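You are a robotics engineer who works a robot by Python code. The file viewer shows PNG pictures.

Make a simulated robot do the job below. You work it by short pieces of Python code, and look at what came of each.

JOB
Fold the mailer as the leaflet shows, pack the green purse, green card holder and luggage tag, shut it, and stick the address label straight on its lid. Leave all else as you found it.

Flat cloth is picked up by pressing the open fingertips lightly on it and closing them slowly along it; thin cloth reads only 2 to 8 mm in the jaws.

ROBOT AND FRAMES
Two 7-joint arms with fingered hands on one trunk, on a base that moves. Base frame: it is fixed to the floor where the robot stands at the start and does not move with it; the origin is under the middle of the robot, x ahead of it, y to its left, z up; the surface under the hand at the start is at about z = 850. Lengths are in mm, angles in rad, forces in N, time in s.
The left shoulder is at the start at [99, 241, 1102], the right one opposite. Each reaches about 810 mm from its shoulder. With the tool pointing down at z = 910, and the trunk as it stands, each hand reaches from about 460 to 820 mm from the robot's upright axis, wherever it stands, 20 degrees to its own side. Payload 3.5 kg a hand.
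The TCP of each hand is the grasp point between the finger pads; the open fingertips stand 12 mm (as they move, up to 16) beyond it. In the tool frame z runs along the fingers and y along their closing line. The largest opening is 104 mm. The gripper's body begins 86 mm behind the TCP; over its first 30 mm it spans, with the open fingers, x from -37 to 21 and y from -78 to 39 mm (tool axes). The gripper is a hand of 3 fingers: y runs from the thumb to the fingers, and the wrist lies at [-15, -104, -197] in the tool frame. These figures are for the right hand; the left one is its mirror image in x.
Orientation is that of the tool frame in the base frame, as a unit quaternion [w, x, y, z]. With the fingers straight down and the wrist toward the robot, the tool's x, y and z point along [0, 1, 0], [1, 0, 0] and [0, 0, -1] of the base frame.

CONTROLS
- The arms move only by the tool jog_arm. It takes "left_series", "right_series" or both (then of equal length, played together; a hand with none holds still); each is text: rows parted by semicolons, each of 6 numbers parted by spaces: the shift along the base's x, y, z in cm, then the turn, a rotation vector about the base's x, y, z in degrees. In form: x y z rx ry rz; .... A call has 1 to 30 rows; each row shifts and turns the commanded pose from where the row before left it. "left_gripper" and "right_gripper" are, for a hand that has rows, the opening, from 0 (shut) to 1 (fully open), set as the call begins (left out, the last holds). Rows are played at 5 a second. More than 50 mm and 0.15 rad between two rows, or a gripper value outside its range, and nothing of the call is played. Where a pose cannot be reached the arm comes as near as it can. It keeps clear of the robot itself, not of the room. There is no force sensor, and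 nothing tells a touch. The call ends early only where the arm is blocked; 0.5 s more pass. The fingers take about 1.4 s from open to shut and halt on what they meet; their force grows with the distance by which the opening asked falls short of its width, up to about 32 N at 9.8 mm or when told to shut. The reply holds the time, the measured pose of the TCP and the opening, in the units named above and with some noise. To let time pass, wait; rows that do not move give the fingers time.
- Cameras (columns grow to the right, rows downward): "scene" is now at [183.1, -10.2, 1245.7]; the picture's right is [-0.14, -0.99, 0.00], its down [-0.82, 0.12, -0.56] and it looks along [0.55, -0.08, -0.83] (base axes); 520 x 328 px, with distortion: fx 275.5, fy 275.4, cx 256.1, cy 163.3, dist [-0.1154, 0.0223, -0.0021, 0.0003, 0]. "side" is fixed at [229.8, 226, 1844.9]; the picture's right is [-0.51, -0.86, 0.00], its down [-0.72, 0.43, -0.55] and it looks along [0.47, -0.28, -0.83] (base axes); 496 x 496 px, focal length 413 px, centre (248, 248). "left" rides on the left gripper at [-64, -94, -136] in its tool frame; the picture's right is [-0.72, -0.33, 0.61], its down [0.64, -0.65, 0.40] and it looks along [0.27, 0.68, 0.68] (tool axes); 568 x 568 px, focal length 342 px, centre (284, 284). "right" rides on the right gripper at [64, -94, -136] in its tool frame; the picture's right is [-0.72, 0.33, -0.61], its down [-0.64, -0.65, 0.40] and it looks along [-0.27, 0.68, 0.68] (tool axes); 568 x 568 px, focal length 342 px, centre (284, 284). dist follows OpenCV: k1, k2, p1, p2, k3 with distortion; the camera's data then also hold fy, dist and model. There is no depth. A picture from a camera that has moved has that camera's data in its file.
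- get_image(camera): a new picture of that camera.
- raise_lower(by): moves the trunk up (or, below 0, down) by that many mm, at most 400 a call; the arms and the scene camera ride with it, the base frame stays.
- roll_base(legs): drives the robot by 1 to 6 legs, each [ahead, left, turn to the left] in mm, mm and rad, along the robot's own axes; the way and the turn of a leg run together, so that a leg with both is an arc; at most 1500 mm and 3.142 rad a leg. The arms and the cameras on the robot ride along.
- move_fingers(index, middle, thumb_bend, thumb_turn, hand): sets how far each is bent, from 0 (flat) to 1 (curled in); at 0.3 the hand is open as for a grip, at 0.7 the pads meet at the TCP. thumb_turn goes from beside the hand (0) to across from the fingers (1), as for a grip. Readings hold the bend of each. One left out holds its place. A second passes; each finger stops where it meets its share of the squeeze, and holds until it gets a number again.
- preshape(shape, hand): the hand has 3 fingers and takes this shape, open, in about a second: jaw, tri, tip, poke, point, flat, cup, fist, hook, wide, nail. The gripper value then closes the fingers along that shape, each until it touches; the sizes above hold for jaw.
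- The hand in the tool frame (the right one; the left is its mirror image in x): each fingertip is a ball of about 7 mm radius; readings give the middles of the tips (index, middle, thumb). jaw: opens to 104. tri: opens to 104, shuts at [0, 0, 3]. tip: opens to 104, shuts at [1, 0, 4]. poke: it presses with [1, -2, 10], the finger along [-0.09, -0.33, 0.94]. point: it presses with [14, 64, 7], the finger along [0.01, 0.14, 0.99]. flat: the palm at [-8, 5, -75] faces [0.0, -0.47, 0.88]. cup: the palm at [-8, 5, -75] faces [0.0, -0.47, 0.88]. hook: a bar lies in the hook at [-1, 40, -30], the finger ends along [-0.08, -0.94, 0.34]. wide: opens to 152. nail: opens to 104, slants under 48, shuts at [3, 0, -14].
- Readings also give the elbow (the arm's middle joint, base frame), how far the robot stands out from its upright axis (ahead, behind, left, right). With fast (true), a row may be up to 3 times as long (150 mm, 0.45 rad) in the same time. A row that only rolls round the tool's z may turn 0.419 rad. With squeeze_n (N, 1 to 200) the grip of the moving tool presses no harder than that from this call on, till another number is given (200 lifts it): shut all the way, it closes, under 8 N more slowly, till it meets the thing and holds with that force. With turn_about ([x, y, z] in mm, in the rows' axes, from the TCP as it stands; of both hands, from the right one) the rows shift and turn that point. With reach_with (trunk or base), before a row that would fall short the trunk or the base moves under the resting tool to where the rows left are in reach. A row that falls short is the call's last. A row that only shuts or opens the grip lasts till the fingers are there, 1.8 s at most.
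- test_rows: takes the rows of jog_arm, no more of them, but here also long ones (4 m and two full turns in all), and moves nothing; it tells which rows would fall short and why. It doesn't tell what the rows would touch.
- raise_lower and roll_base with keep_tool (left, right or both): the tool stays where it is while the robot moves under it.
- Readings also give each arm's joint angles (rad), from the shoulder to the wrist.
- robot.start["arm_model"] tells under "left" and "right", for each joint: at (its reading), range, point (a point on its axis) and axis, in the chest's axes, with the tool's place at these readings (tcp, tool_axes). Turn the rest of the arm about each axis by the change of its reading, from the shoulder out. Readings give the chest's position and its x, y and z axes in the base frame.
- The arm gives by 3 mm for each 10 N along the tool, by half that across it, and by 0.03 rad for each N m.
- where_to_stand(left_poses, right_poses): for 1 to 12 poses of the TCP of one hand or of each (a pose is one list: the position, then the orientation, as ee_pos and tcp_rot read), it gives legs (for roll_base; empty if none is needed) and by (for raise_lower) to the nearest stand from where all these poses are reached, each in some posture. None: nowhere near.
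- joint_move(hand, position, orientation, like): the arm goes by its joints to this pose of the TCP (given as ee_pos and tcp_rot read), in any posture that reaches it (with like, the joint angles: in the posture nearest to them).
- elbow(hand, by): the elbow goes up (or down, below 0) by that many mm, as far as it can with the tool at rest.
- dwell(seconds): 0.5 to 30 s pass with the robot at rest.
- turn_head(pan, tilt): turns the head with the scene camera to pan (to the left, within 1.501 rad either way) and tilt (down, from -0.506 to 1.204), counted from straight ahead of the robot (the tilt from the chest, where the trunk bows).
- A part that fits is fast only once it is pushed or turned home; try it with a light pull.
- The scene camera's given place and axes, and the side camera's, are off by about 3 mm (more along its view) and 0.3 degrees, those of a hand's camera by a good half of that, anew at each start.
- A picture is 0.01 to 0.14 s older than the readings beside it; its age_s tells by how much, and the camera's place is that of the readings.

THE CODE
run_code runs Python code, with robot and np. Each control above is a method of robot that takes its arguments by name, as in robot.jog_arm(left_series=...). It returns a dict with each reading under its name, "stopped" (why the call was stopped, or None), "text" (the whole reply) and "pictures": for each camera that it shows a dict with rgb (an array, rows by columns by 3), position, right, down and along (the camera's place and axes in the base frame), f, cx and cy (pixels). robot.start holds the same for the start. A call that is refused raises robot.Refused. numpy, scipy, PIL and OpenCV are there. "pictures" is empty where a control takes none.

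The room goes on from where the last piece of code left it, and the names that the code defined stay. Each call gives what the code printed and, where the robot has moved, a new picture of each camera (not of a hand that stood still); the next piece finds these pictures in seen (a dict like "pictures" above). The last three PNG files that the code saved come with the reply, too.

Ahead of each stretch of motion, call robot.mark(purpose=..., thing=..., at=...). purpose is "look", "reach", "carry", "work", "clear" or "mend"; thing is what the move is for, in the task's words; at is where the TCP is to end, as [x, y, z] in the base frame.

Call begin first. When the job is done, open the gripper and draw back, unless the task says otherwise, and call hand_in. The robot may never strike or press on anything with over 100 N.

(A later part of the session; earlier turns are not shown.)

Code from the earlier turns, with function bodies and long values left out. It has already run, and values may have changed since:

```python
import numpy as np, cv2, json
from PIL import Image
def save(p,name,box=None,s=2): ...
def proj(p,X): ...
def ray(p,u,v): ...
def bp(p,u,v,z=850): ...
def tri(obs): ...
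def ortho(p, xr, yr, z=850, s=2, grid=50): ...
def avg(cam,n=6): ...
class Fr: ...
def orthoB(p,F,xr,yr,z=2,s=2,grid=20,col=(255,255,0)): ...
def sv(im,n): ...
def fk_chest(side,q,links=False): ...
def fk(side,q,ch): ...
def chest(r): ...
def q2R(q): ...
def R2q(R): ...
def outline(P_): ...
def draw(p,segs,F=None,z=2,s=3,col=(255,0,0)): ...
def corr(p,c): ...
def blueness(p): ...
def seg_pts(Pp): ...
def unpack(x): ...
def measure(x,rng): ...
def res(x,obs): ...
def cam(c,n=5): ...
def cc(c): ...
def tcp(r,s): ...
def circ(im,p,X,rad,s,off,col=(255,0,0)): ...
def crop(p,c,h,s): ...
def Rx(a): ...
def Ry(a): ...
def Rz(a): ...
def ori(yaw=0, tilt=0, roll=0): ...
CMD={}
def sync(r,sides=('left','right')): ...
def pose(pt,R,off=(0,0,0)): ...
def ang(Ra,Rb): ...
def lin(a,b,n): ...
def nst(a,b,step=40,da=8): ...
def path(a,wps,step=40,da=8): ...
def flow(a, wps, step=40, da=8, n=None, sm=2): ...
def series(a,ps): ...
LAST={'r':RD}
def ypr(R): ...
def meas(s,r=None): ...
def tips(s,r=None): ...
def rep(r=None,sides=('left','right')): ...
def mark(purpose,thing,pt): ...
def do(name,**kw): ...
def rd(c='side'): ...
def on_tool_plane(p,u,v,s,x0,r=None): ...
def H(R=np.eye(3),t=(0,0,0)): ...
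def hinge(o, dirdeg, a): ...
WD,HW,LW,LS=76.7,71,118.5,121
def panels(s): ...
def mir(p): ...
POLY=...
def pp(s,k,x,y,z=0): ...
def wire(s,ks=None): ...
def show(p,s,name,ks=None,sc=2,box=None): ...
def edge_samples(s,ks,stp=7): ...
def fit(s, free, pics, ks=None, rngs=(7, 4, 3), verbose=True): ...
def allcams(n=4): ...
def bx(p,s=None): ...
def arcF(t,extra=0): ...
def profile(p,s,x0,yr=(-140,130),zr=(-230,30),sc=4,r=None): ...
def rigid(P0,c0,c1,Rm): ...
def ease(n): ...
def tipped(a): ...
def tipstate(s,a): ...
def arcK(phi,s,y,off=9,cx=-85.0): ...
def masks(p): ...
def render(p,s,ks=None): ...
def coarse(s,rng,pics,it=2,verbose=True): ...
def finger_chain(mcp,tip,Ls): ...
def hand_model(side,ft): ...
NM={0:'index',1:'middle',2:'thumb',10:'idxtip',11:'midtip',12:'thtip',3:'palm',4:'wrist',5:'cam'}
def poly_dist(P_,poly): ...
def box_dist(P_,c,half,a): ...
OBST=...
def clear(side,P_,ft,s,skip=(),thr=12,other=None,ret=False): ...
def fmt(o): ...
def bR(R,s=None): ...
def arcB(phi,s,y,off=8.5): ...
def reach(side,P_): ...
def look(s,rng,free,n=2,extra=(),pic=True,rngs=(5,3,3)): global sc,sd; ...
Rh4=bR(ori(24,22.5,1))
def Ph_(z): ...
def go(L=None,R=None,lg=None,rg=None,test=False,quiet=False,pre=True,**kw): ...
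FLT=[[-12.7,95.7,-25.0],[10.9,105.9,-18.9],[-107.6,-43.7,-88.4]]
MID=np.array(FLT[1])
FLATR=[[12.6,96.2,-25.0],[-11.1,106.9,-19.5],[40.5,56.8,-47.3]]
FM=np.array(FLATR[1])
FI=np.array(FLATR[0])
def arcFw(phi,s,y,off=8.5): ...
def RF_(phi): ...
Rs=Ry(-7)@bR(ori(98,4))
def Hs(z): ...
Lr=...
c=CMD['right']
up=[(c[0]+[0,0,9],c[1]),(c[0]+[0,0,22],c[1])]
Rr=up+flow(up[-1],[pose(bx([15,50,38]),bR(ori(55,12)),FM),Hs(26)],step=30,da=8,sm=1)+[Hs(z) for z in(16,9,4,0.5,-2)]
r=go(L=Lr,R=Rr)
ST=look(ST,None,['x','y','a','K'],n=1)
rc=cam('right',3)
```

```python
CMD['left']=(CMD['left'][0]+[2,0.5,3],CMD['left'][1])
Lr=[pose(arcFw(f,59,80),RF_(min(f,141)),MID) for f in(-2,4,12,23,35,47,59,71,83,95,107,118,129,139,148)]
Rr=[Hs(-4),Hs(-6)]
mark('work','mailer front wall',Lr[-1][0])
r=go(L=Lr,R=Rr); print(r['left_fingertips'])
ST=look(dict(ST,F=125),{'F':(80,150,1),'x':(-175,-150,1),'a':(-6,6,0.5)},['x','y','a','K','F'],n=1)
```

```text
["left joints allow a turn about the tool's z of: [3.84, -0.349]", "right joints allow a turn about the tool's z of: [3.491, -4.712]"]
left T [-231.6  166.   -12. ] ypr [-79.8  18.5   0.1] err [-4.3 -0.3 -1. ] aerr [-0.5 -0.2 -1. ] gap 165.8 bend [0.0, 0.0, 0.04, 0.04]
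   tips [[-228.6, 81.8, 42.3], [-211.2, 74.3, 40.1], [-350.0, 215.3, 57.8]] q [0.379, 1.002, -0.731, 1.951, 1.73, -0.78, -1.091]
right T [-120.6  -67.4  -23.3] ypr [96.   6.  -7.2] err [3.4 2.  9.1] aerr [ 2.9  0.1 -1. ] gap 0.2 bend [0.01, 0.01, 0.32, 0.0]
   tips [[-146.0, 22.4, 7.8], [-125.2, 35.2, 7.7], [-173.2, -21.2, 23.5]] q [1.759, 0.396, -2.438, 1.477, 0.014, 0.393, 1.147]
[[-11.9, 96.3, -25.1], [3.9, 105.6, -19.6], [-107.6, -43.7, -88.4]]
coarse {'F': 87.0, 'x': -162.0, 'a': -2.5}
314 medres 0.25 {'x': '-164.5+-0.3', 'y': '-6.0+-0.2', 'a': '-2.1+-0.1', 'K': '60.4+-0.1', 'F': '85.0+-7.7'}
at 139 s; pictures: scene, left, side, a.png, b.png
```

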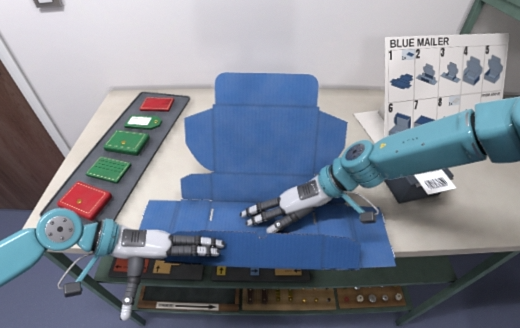

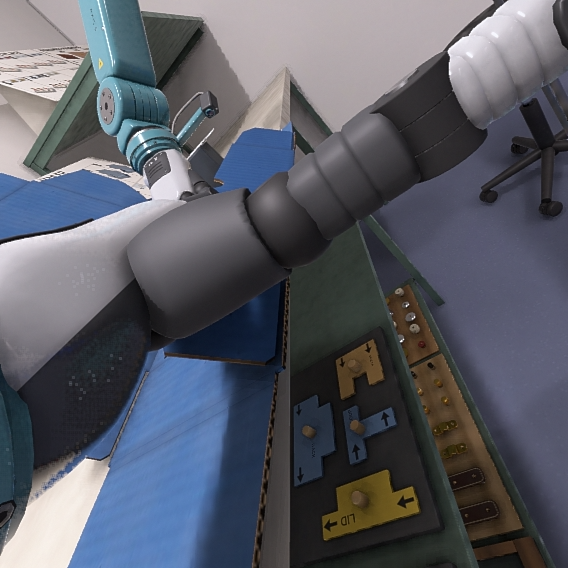

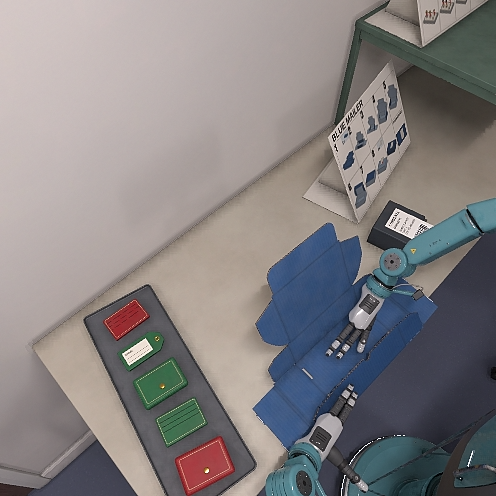

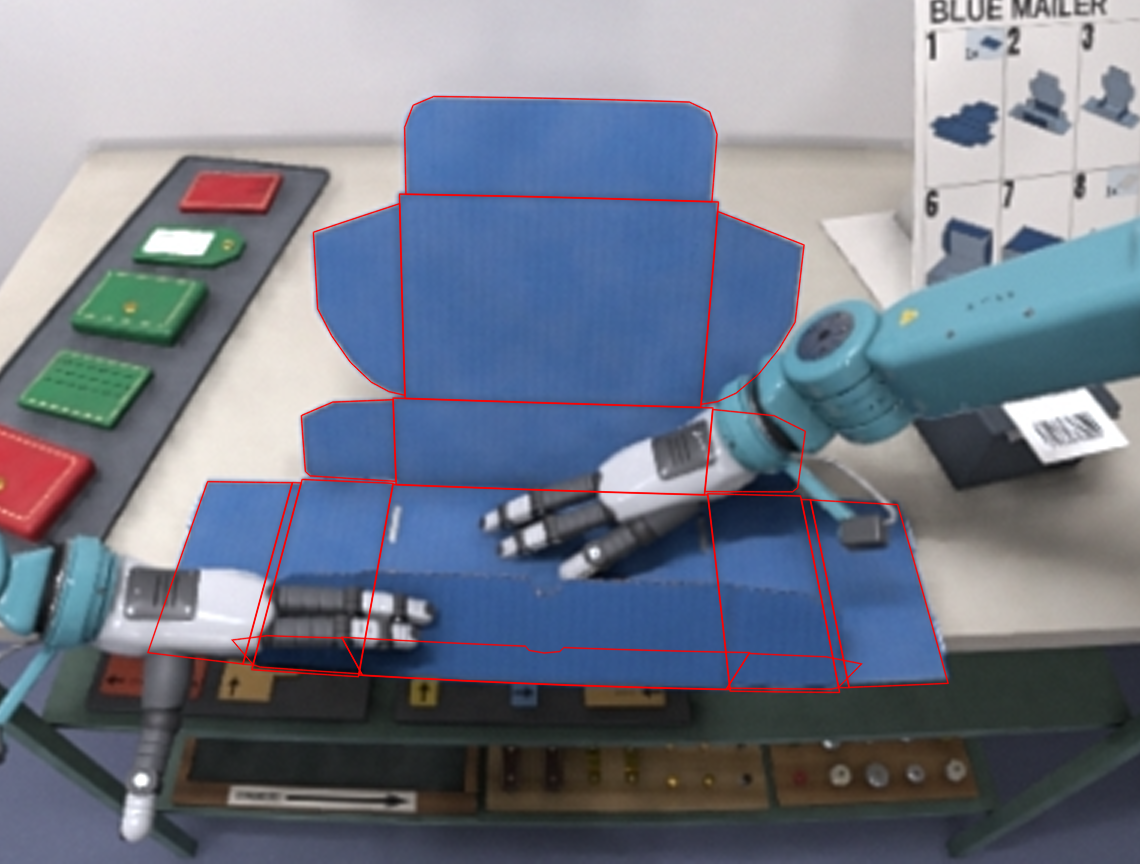

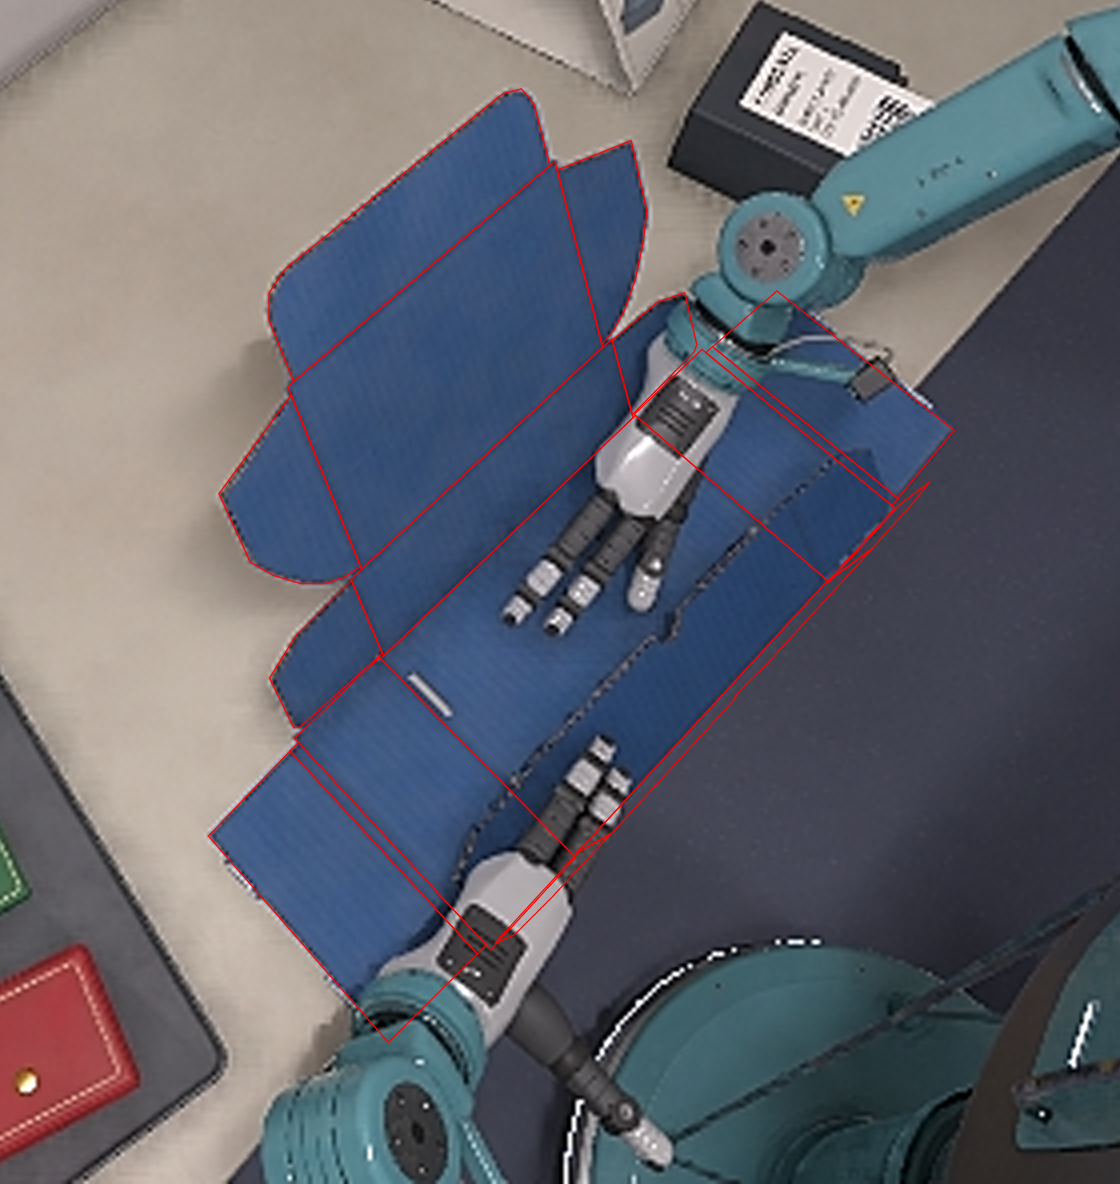

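```python
import inspect
sc=cam('scene',3); sd=cam('side',3); cl=cam('left',1); cr=cam('right',1)
save(sc,'a.png',(80,40,460,328),3); save(sd,'b.png',(160,160,480,496),3)
Image.fromarray(np.hstack([cl['rgb'],cr['rgb']])).save('c.png')
rep()
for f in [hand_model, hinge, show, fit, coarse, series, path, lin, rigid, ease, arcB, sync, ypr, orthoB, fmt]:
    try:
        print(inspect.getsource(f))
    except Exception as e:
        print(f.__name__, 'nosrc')
print(POLY, WD, LW, LS, OBST, NM, FLT, FLATR, FM, FI)
```

```text
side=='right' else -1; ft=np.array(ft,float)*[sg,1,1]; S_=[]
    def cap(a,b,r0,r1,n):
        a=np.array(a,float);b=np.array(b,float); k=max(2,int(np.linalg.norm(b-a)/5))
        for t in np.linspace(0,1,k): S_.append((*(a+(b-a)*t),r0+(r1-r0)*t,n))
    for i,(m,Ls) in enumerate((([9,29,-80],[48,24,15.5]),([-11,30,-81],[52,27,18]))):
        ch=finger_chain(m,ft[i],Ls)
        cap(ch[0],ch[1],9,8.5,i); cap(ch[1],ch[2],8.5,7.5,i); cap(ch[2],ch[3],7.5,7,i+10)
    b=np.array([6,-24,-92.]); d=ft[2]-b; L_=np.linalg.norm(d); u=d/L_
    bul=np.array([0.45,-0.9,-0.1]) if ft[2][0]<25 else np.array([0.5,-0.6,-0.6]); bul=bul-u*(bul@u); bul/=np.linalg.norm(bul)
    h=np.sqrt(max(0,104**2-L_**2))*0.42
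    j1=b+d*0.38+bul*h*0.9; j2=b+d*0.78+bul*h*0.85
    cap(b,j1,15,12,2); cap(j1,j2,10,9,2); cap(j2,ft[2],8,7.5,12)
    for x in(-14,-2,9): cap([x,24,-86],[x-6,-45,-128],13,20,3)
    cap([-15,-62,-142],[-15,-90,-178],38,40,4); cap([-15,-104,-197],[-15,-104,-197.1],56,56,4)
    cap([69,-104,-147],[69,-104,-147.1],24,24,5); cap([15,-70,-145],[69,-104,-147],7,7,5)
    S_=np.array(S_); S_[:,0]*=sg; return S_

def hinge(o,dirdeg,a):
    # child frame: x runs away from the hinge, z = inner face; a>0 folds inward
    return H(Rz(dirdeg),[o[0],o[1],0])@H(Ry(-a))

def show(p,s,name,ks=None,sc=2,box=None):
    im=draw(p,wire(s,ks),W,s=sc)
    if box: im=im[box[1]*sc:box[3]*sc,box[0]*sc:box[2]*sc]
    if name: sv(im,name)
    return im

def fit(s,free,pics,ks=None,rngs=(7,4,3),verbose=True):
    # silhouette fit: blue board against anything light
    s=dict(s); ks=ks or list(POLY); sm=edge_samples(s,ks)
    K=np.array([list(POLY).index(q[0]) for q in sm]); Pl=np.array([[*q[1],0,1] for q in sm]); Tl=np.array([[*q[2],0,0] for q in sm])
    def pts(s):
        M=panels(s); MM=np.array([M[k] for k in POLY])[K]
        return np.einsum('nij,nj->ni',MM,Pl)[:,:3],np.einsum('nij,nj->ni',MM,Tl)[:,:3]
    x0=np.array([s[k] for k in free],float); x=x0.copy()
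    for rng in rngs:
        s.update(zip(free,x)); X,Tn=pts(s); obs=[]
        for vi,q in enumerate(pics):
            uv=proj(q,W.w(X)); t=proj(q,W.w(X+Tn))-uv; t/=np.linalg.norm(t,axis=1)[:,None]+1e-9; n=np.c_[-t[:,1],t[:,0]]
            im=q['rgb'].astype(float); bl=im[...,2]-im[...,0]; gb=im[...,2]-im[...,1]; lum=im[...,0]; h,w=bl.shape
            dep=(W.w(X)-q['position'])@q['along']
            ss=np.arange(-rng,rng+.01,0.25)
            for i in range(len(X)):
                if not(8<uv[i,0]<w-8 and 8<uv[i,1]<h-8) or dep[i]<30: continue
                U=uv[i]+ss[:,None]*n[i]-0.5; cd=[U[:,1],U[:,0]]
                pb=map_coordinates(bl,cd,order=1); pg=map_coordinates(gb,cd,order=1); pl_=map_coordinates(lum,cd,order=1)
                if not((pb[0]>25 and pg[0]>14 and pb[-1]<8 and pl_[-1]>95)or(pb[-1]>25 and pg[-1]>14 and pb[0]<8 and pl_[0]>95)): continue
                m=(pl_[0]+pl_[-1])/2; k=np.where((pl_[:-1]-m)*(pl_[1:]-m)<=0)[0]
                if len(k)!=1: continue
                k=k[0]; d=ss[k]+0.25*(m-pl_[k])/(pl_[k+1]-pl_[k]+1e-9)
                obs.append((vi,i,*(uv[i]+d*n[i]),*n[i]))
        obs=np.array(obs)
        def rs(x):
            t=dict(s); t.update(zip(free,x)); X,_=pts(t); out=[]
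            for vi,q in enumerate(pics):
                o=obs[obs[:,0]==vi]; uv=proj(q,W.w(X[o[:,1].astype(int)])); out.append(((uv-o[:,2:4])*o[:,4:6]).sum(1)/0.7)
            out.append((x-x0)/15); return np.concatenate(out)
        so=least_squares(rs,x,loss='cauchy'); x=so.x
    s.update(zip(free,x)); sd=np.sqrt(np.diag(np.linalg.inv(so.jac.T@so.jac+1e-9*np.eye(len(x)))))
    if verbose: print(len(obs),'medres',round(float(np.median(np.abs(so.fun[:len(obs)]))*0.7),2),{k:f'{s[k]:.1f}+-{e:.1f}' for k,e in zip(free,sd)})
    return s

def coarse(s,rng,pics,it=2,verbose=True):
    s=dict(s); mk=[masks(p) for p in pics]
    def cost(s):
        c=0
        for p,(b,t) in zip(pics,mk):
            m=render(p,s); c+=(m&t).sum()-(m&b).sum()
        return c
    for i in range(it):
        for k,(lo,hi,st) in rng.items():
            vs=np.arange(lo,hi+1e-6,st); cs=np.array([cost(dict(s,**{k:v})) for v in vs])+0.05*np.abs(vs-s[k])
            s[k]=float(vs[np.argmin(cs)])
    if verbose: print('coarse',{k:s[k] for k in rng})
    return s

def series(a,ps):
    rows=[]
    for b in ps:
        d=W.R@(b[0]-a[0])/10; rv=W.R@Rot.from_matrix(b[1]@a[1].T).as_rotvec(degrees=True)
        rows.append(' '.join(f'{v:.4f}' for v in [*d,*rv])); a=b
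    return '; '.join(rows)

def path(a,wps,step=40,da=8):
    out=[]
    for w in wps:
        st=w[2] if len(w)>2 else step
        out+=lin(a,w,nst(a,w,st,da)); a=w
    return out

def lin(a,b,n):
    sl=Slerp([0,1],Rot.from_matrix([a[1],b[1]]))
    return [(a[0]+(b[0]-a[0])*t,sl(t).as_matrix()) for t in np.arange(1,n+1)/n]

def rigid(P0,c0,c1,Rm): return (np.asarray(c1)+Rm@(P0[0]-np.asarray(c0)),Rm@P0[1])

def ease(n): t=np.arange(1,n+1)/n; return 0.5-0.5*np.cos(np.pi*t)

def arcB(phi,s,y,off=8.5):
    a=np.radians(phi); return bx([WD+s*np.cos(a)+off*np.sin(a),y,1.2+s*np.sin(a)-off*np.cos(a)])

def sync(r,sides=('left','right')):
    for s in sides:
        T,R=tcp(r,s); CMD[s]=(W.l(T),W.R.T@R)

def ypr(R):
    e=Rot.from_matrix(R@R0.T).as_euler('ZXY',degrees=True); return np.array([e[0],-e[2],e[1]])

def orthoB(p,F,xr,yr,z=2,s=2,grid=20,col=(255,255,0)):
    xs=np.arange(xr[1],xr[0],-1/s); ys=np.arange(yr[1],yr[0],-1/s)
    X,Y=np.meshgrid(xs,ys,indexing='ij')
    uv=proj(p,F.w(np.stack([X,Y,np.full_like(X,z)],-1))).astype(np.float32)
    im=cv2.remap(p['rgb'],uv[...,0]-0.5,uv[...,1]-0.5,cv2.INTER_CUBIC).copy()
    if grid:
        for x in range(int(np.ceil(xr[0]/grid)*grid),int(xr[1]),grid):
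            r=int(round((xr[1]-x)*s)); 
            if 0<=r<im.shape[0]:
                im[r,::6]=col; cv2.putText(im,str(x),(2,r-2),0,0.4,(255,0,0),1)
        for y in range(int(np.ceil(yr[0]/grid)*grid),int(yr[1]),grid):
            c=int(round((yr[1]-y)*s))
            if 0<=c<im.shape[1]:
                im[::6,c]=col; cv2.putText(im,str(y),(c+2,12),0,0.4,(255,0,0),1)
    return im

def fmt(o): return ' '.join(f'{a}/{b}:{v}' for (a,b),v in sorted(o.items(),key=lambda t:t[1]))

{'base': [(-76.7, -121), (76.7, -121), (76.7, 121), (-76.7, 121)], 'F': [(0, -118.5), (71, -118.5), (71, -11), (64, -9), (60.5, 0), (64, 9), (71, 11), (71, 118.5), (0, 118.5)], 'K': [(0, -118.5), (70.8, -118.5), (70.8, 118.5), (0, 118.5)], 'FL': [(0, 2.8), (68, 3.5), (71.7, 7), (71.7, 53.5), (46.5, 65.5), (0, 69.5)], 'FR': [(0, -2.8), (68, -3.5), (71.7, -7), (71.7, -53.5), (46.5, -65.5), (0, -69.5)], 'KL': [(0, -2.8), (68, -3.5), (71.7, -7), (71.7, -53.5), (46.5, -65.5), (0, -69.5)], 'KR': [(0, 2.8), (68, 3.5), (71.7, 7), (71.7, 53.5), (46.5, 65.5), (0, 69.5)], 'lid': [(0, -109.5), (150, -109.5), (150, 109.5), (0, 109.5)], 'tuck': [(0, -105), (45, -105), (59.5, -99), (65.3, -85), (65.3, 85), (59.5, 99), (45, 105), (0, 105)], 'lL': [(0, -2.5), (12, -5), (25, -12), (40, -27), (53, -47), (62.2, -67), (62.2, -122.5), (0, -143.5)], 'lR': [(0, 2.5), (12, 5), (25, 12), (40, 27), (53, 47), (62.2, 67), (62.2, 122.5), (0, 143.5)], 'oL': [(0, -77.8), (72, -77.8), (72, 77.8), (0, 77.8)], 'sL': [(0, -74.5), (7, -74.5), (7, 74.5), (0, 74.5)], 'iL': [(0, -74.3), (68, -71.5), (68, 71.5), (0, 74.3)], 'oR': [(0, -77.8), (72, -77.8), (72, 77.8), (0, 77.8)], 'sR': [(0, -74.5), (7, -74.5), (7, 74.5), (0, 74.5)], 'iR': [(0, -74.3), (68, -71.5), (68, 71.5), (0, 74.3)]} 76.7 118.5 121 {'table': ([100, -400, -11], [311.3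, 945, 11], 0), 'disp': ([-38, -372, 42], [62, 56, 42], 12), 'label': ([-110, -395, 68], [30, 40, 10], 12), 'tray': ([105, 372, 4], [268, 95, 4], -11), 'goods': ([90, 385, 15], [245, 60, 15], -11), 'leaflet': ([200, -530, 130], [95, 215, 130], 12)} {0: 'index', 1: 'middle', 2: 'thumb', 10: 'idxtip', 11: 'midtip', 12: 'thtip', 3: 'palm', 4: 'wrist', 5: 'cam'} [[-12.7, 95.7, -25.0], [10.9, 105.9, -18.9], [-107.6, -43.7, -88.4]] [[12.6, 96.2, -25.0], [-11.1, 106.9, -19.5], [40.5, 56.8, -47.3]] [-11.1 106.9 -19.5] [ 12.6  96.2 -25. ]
at 139 s; pictures: a.png, b.png, c.png
```

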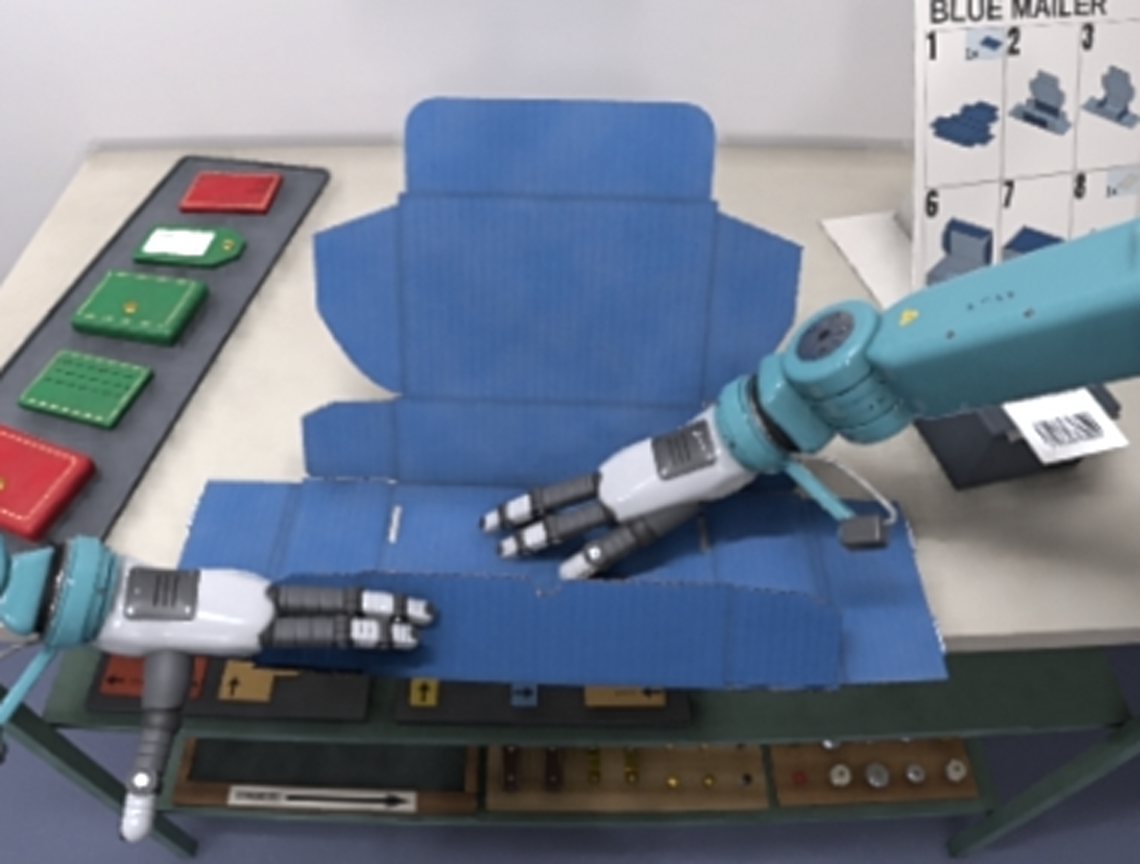

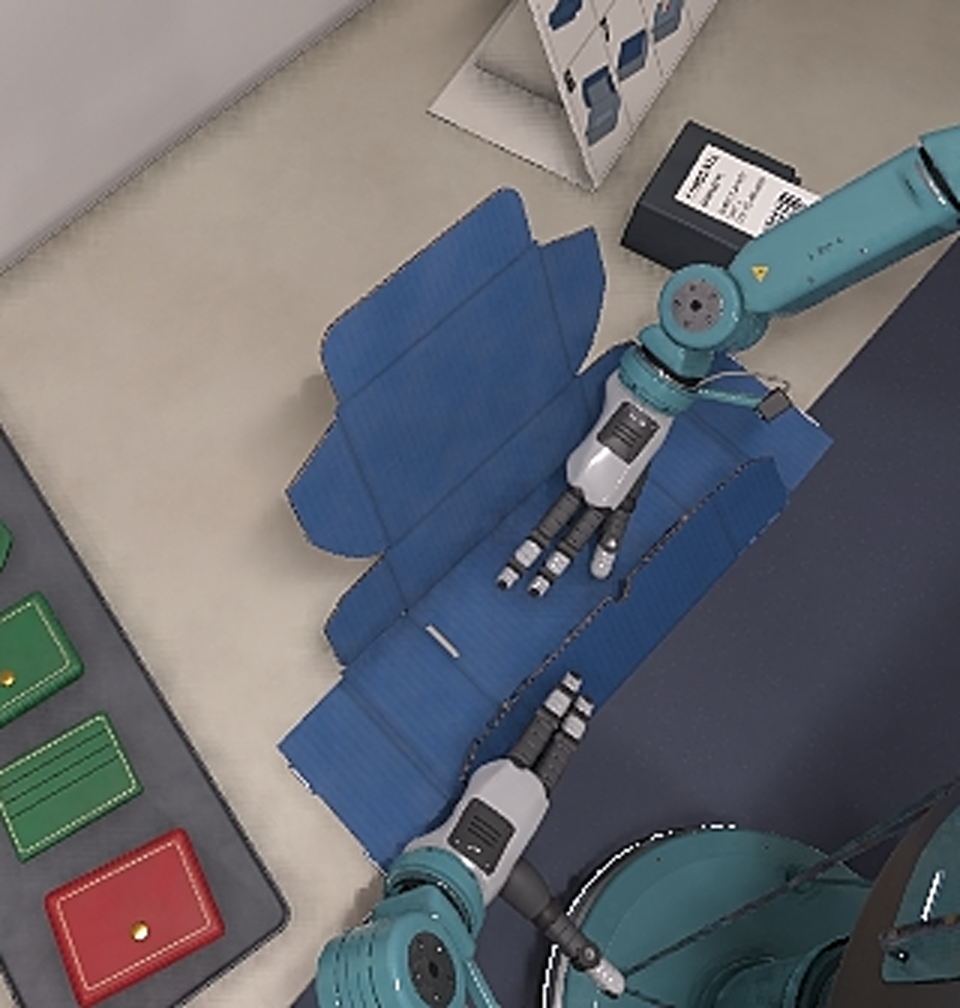

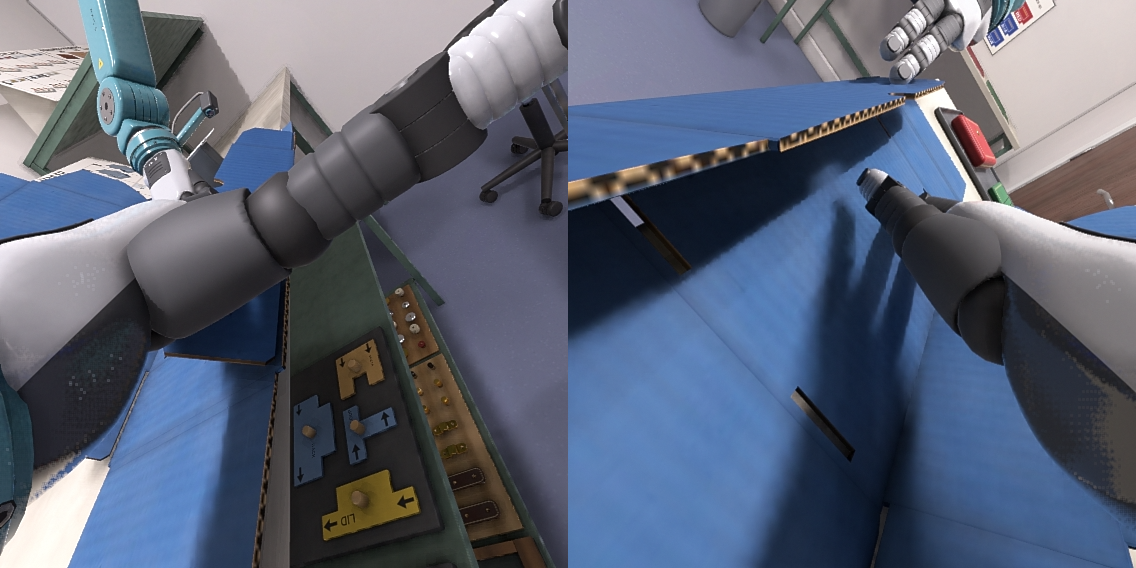

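```python
np.set_printoptions(precision=1,suppress=True)
r=LAST['r']
mR=meas('right',r); mL=meas('left',r)
print('tips L',tips('left').round(1).tolist(),'R',tips('right').round(1).tolist())
def ib(p,s=None):
    s=s or ST; return (np.asarray(p,float)-[s['x'],s['y'],0])@Rz(s['a'])
print('box L',ib(tips('left')).round(1).tolist(),'R',ib(tips('right')).round(1).tolist())
for K in (60,67):
  for F in (135,141):
    print(K,F,fmt(clear('right',mR,r['right_fingertips'],dict(ST,F=F,K=K),thr=20)))
print(fmt(clear('left',mL,r['left_fingertips'],dict(ST,F=135),thr=20)))
print(r['text'])
s=dict(ST,F=135)
a=show(cr,s,None,sc=2); b=show(sc,s,None,sc=3,box=(80,40,460,328))
sv(a,'a.png'); sv(b,'b.png')
```

```text
tips L [[-228.6, 81.8, 42.3], [-211.2, 74.3, 40.1], [-350.0, 215.3, 57.8]] R [[-146.0, 22.4, 7.8], [-125.2, 35.2, 7.7], [-173.2, -21.2, 23.5]]
box L [[-67.3, 85.4, 42.3], [-49.6, 78.4, 40.1], [-193.5, 214.2, 57.8]] R [[17.5, 29.0, 7.8], [37.8, 42.6, 7.7], [-8.1, -15.6, 23.5]]
60 135 base/midtip:-1.5 base/idxtip:-1.4 table/midtip:0.7 table/idxtip:0.8 base/middle:7.9 base/index:8.8 table/middle:10.1 table/index:11.0 F/thumb:13.3 base/thtip:13.8 F/thtip:14.3 table/thtip:16.0
60 141 base/midtip:-1.5 base/idxtip:-1.4 table/midtip:0.7 table/idxtip:0.8 F/thumb:5.9 F/thtip:6.9 base/middle:7.9 base/index:8.8 table/middle:10.1 table/index:11.0 base/thtip:13.8 table/thtip:16.0
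67 135 base/midtip:-1.5 base/idxtip:-1.4 table/midtip:0.7 table/idxtip:0.8 base/middle:7.9 base/index:8.8 table/middle:10.1 table/index:11.0 F/thumb:13.3 base/thtip:13.8 F/thtip:14.3 table/thtip:16.0
67 141 base/midtip:-1.5 base/idxtip:-1.4 table/midtip:0.7 table/idxtip:0.8 F/thumb:5.9 F/thtip:6.9 base/middle:7.9 base/index:8.8 table/middle:10.1 table/index:11.0 base/thtip:13.8 table/thtip:16.0
F/midtip:0.3 F/middle:6.0 FL/middle:12.6 F/idxtip:14.4 FL/midtip:18.9
clock: 138.6
left_ee_pos: [286.2, -18.4, 838.0]
left_tcp_rot: [0.157, 0.965, 0.205, 0.034]
left_finger_gap: 165.8
left_shape: fingers
left_bend: [0.0, 0.0, 0.04, 0.04]
left_fingertips: [[-11.9, 96.3, -25.1], [3.9, 105.6, -19.6], [-107.6, -43.7, -88.4]]
left_joint angles: [0.379, 1.002, -0.731, 1.951, 1.73, -0.78, -1.091]
left_elbow: [-19.3, 241.0, 1045.8]
right_ee_pos: [449.6, -218.7, 826.7]
right_tcp_rot: [0.053, -0.174, 0.981, 0.062]
right_finger_gap: 0.2
right_shape: flat
right_bend: [0.01, 0.01, 0.32, 0.0]
right_fingertips: [[11.9, 94.9, -23.1], [-10.0, 105.1, -19.1], [41.2, 56.6, -46.8]]
right_joint angles: [1.759, 0.396, -2.438, 1.477, 0.014, 0.393, 1.147]
right_elbow: [387.7, -510.0, 1211.3]
left joints allow a turn about the tool's z of: [3.84, -0.349]
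right joints allow a turn about the tool's z of: [3.491, -4.712]
trunk travel left (down, up): [-310.0, 444.0]
robot x, y, heading: [-29.2, -262.4, 0.24]
stands out: [530.0, 240.0, 561.0, 416.0]
chest position: [10.3, -253.1, 1217.0]
chest axes: [[0.9642, 0.2375, -0.1176], [-0.2391, 0.971, 0.0], [0.1142, 0.0281, 0.9931]]
head pan, tilt: [0.0, 0.822]
at 139 s; pictures: a.png, b.png
```

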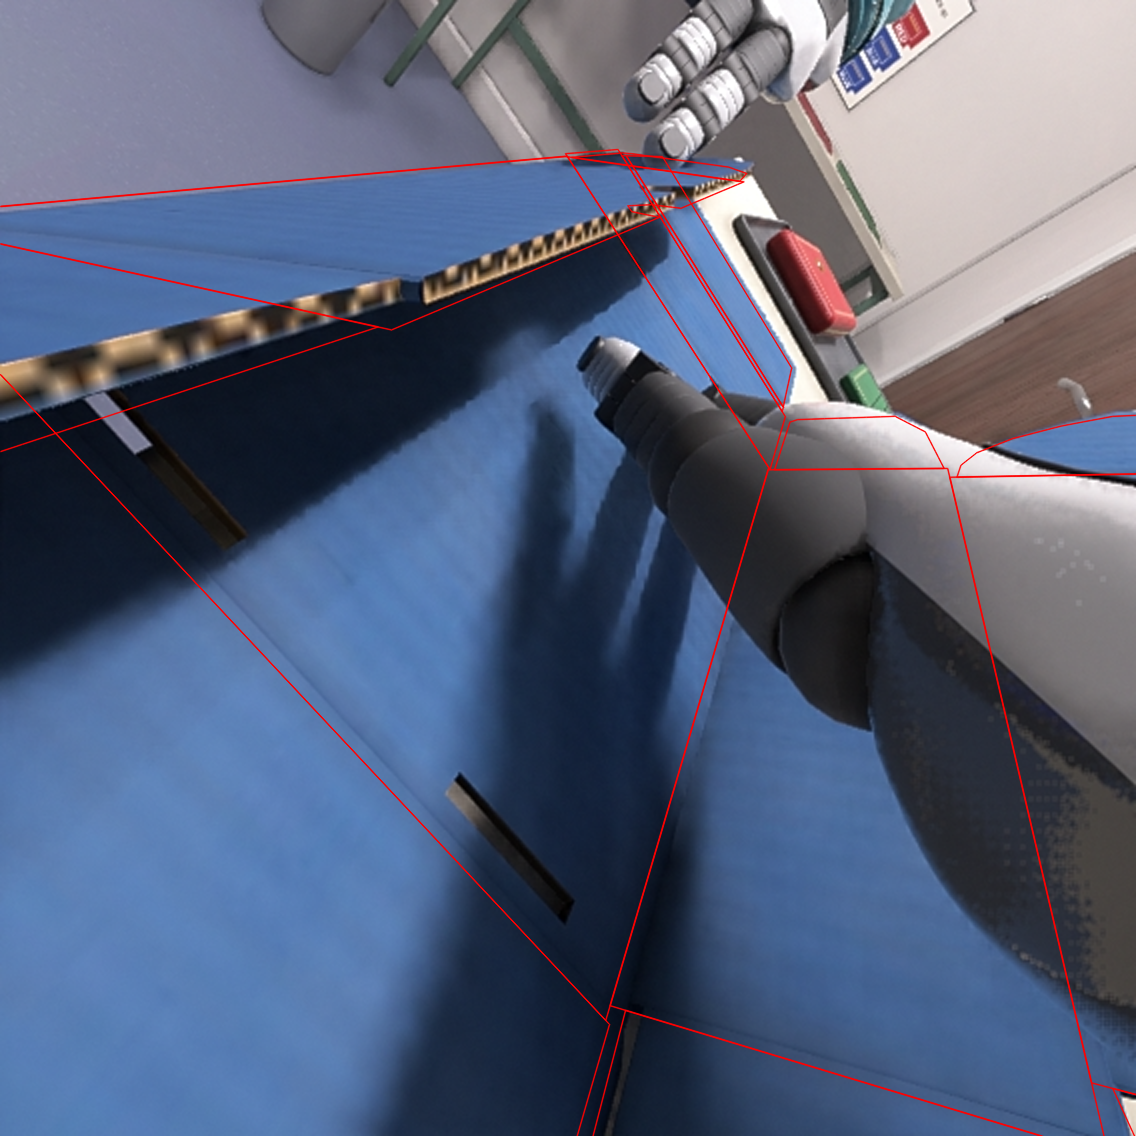

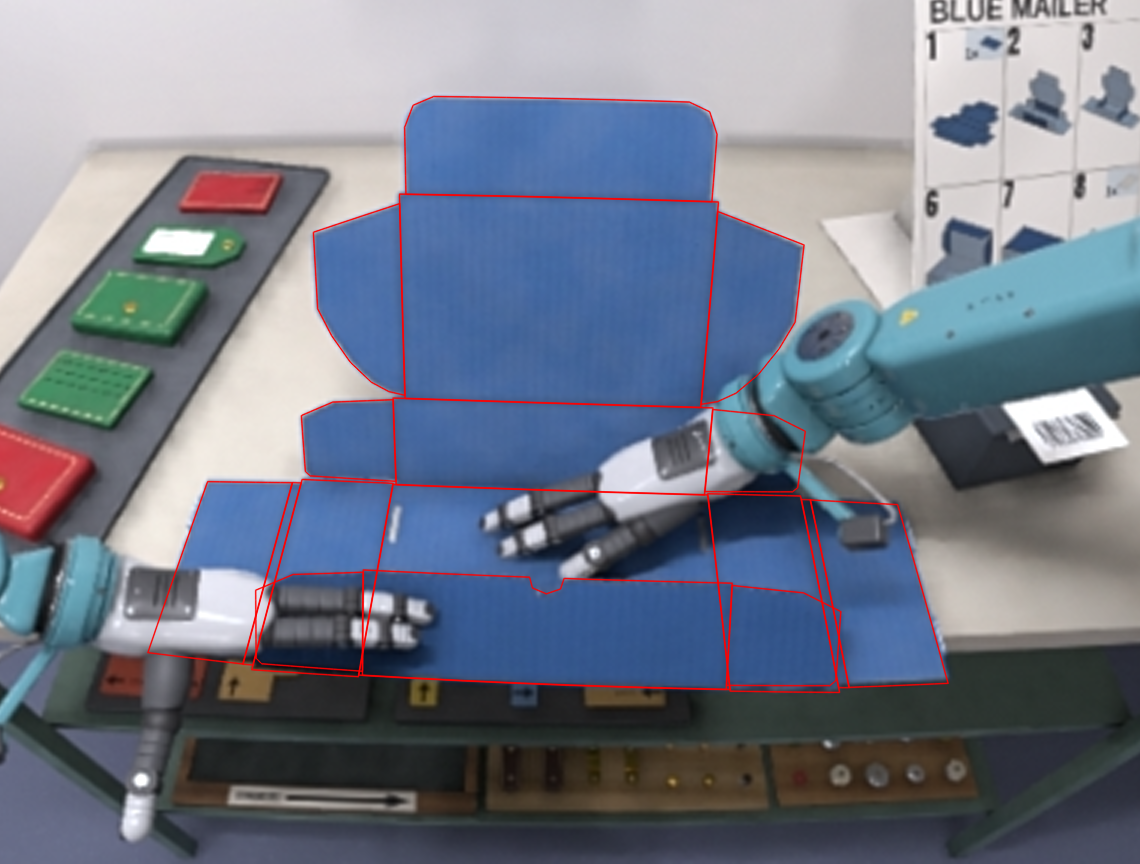

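```python
P0=pose(arcFw(148,59,80),RF_(141),MID); print(P0[0]-CMD['left'][0])
up=[pose(arcFw(p,59,80),RF_(141),MID) for p in (154,160,160)]
for p in up[-1:]: print(fmt(clear('left',p,FLT,None,thr=15,other=(mR,r['right_fingertips']))))
mark('work','mailer front wall',up[-1][0])
r=go(L=up)
t=ib(tips('left'))[1]; d=np.array([-(t[0]+WD),t[2]-1.2]); print('wall',np.degrees(np.arctan2(d[1],d[0])+np.arcsin(8.3/np.linalg.norm(d))))
rep(r,['right'])
```

```text
[7.6 0.4 0. ]

["left joints allow a turn about the tool's z of: [3.84, -2.618]"]
left T [-218.5  165.9  -20.3] ypr [-81.7  19.4   0.7] err [-5.7 -0.6  1. ] aerr [-1.2 -0.9 -1.6] gap 165.6 bend [0.0, 0.0, 0.04, 0.04]
   tips [[-219.0, 82.4, 35.2], [-206.0, 71.6, 37.5], [-336.0, 220.0, 47.3]] q [0.414, 0.942, -0.73, 1.854, 1.775, -0.843, -1.187]
wall 141.58188452353048
right T [-120.7  -67.7  -23.6] ypr [95.8  5.7 -7.3] err [3.3 1.7 8.8] aerr [ 2.6 -0.  -1.2] gap 96.1 bend [0.01, 0.0, 0.32, 0.0]
   tips [[-146.1, 22.0, 7.9], [-124.4, 36.0, 7.1], [-173.2, -21.2, 23.0]] q [1.759, 0.394, -2.44, 1.477, 0.014, 0.391, 1.148]
at 140 s; pictures: scene, right, left, side
```

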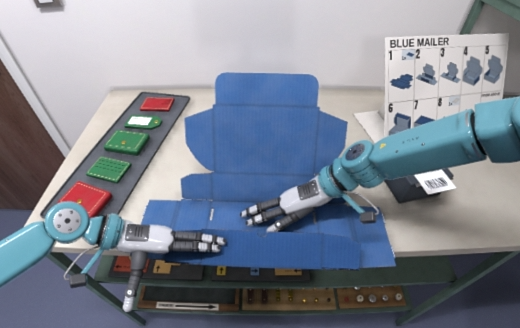

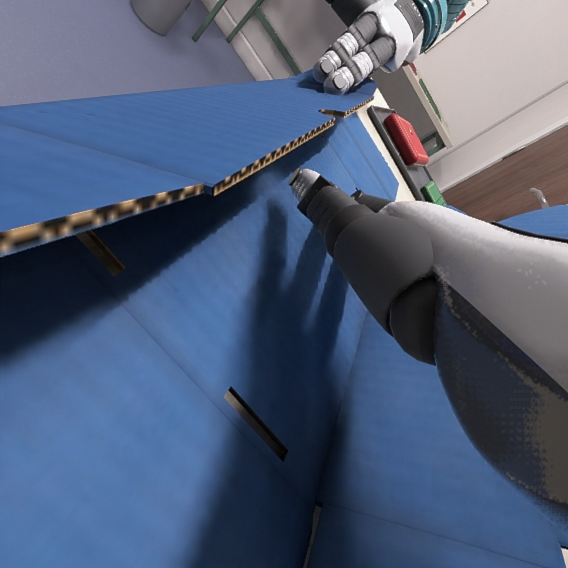

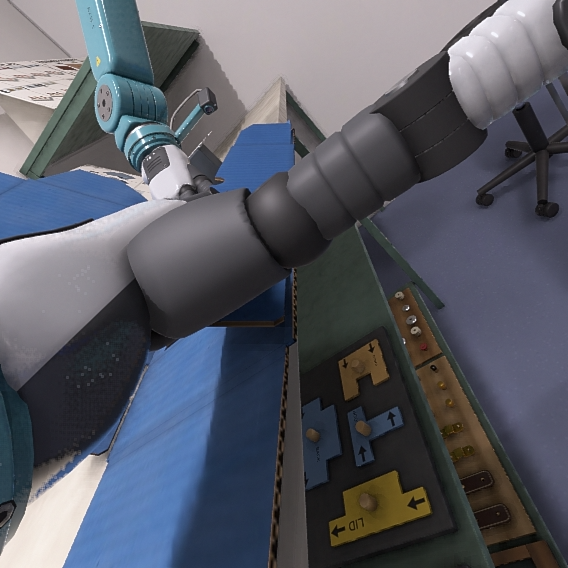

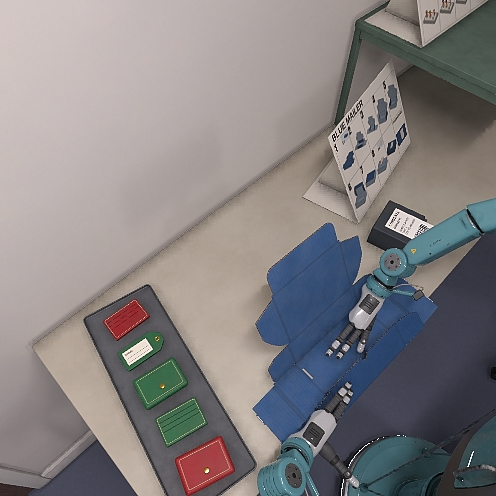

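```python
_go=go
src=inspect.getsource(go).replace("'chest','head'))]","'chest','head','left joints','right joints'))]")
exec(src)
def earpose(side,k,psi,s,R,ft,u0=54,v0=24,over=0,useedge=True):
    # hand translation so that the two straight fingers just touch the ear's outer face
    M=panels(dict(s,**{k:psi}))[k]; A=M[:3,:3]; o=M[:3,3]; sg=np.sign(POLY[k][0][1])
    tp=np.array(ft[:2],float)@R.T            # tips rel. TCP, world axes
    tl=tp@A; w=np.exp((tl[:,2]-tl[:,2].max())/9.); w/=w.sum(); ref=w@tl
    Tl=np.array([u0,sg*v0,-60.])-ref
    Hm=hand_model(side,ft); m=np.isin(Hm[:,4],[0,1,10,11]); X=(Hm[m,:3]@R.T)@A; rr=Hm[m,3]
    for it in range(200):
        d=(poly_dist(X+Tl,POLY[k])-rr-1).min()
        if d<0.05: break
        Tl[2]+=max(d*0.8,0.05)
    i=np.argmin(poly_dist(X+Tl,POLY[k])-rr); c=X[i]+Tl
    Tl[2]+=over
    return (o+A@Tl,R),c
S=dict(ST,F=67)
for tilt,yaw in((15,-80),(12,-84)):
  R=bR(ori(yaw,tilt)); print(tilt,yaw)
  for psi in (0,20,45,70,90,110,130,150,165,175):
    F=67+np.interp(psi,[0,45,90,130,175],[0,2,0,-5,-9])
    s=dict(S,F=F,FL=psi); p,c=earpose('left','FL',psi,s,R,FLT)
    print(psi,ib(p[0]+R@MID),c,fmt(clear('left',p,FLT,s,thr=10,other=(mR,FLATR),skip=[('FL',n) for n in('index','middle','idxtip','midtip')])))
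```

```text
15 -80
0 [-93.8 171.9  18.9] [69.8 31.  -8.5] 
20 [-75.3 172.   26.7] [54.1 23.1 -8. ] 
45 [-53.9 163.   34.5] [55.  22.9 -8. ] 
70 [-37.8 145.6  40.6] [57.1 21.9 -8. ] 
90 [-28.5 126.5  43.4] [60.8 20.  -8. ] 
110 [-25.7 104.1  44.3] [43.1 30.7 -8. ] 
130 [-27.8  86.7  42.6] [48.  28.3 -8. ] 
150 [-36.5  71.1  37.3] [51.1 26.7 -8. ] 
165 [-46.7  62.7  31.2] [52.5 26.  -8. ] 
175 [-54.4  59.2  26.5] [53.  25.7 -8. ] F/idxtip:4.6 F/index:8.1
12 -84
0 [-95.2 171.7  18.2] [75.4 34.3 -8. ] 
20 [-75.3 171.9  26.7] [53.9 23.1 -8. ] 
45 [-54.1 162.9  34.5] [54.8 23.  -8. ] 
70 [-38.3 145.4  40.6] [56.6 22.1 -8. ] 
90 [-29.6 126.5  43.3] [59.8 20.4 -8. ] 
110 [-27.1 104.   44.2] [64.5 17.4 -8. ] 
130 [-29.3  85.7  42.3] [47. 29. -8.] 
150 [-37.6  70.   36.9] [50.6 27.1 -8. ] 
165 [-47.5  61.5  30.8] [52.1 26.3 -8. ] 
175 [-55.1  57.9  26. ] [52.8 25.9 -8. ] F/idxtip:4.6 F/index:9.1
at 140 s; pictures: none, as the robot has not moved
```

```python
rel=[]
for p,sr,y in ((146,57,80),(132,54,80),(118,52,80),(104,50,80),(91,48,81),(79,46,83),(68,44,88),(58,42,100)):
    R=bR(ori(np.interp(p,[58,146],[-75,-78]),np.interp(p,[58,146],[18,18])))
    rel.append(pose(arcFw(p,sr,y),R,MID))
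Rst=bR(ori(-76,17))
pst,c=earpose('left','FL',0,dict(ST,F=64),Rst,FLT,over=-7)
rel2=flow(rel[-1],[pst],step=28)
for p in rel[-3:]+rel2: print(ib(p[0]+p[1]@MID),fmt(clear('left',p,FLT,dict(ST,F=67),thr=10)))
mark('clear','mailer front wall',rel[-1][0])
print(reach('left',rel+rel2))
```

```text
[-93.8  83.   44.7] F/middle:-8.5 F/midtip:-8.5 FL/middle:-7.7
[-101.1   88.    38.8] F/midtip:-0.3 F/middle:0.6 FL/middle:1.3 FL/midtip:8.3
[-106.2  100.    32.3] F/midtip:7.0 F/middle:7.9 FL/middle:8.0 FL/midtip:8.0
[-104.2  124.    26.6] FL/midtip:7.4 FL/middle:8.2 F/midtip:8.3
[-102.2  148.    20.9] FL/midtip:7.8 FL/middle:8.5
[-100.2  172.1   15.2] FL/midtip:8.2 FL/middle:8.7
every row is in reach
at 140 s; pictures: scene, side
```

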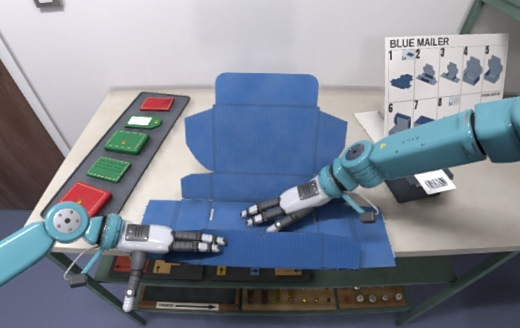

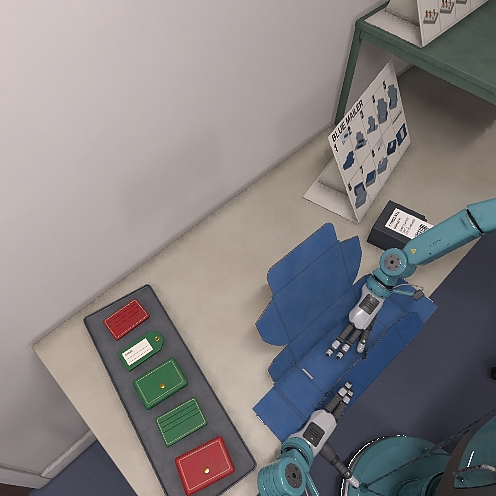

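```python
rel=[]
for p,sr,y in ((146,57,80),(132,54,80),(118,52,80),(104,50,80),(91,48,81),(79,46,83),(68,44,88),(58,42,100)):
    R=bR(ori(np.interp(p,[58,100,146],[-72,-74,-78]),18))
    rel.append(pose(arcFw(p,sr,y),R,MID))
Rst=bR(ori(-73,17))
pst,c=earpose('left','FL',0,dict(ST,F=64),Rst,FLT,over=-6)
rel2=flow(rel[-1],[pst],step=28)
mark('work','mailer front wall',pst[0])
r=go(L=rel+rel2)
ST['F']=67
ST=look(ST,{'F':(50,85,2),'K':(50,75,2)},['x','y','a','F','K','lid','FL','FR'],extra=('left','right'))
```

```text
left T [-295.2  260.3  -36.1] ypr [-74.7  17.3  -0.1] err [-2.7  0.7 -2.7] aerr [-0.3  0.   0.4] gap 165.5 bend [0.0, 0.0, 0.04, 0.04]
   tips [[-284.4, 175.7, 16.6], [-259.1, 172.0, 14.6], [-416.9, 297.6, 35.4]] q [-0.07, 1.323, -0.532, 1.986, 2.189, -0.583, -1.585]
coarse {'F': 72.0, 'K': 60.0}
481 medres 0.36 {'x': '-164.2+-0.3', 'y': '-5.5+-0.2', 'a': '-2.3+-0.1', 'F': '67.9+-0.3', 'K': '61.6+-0.5', 'lid': '-0.3+-0.6', 'FL': '1.5+-0.5', 'FR': '-0.8+-0.5'}
at 142 s; pictures: scene, left, side, a.png, b.png
```

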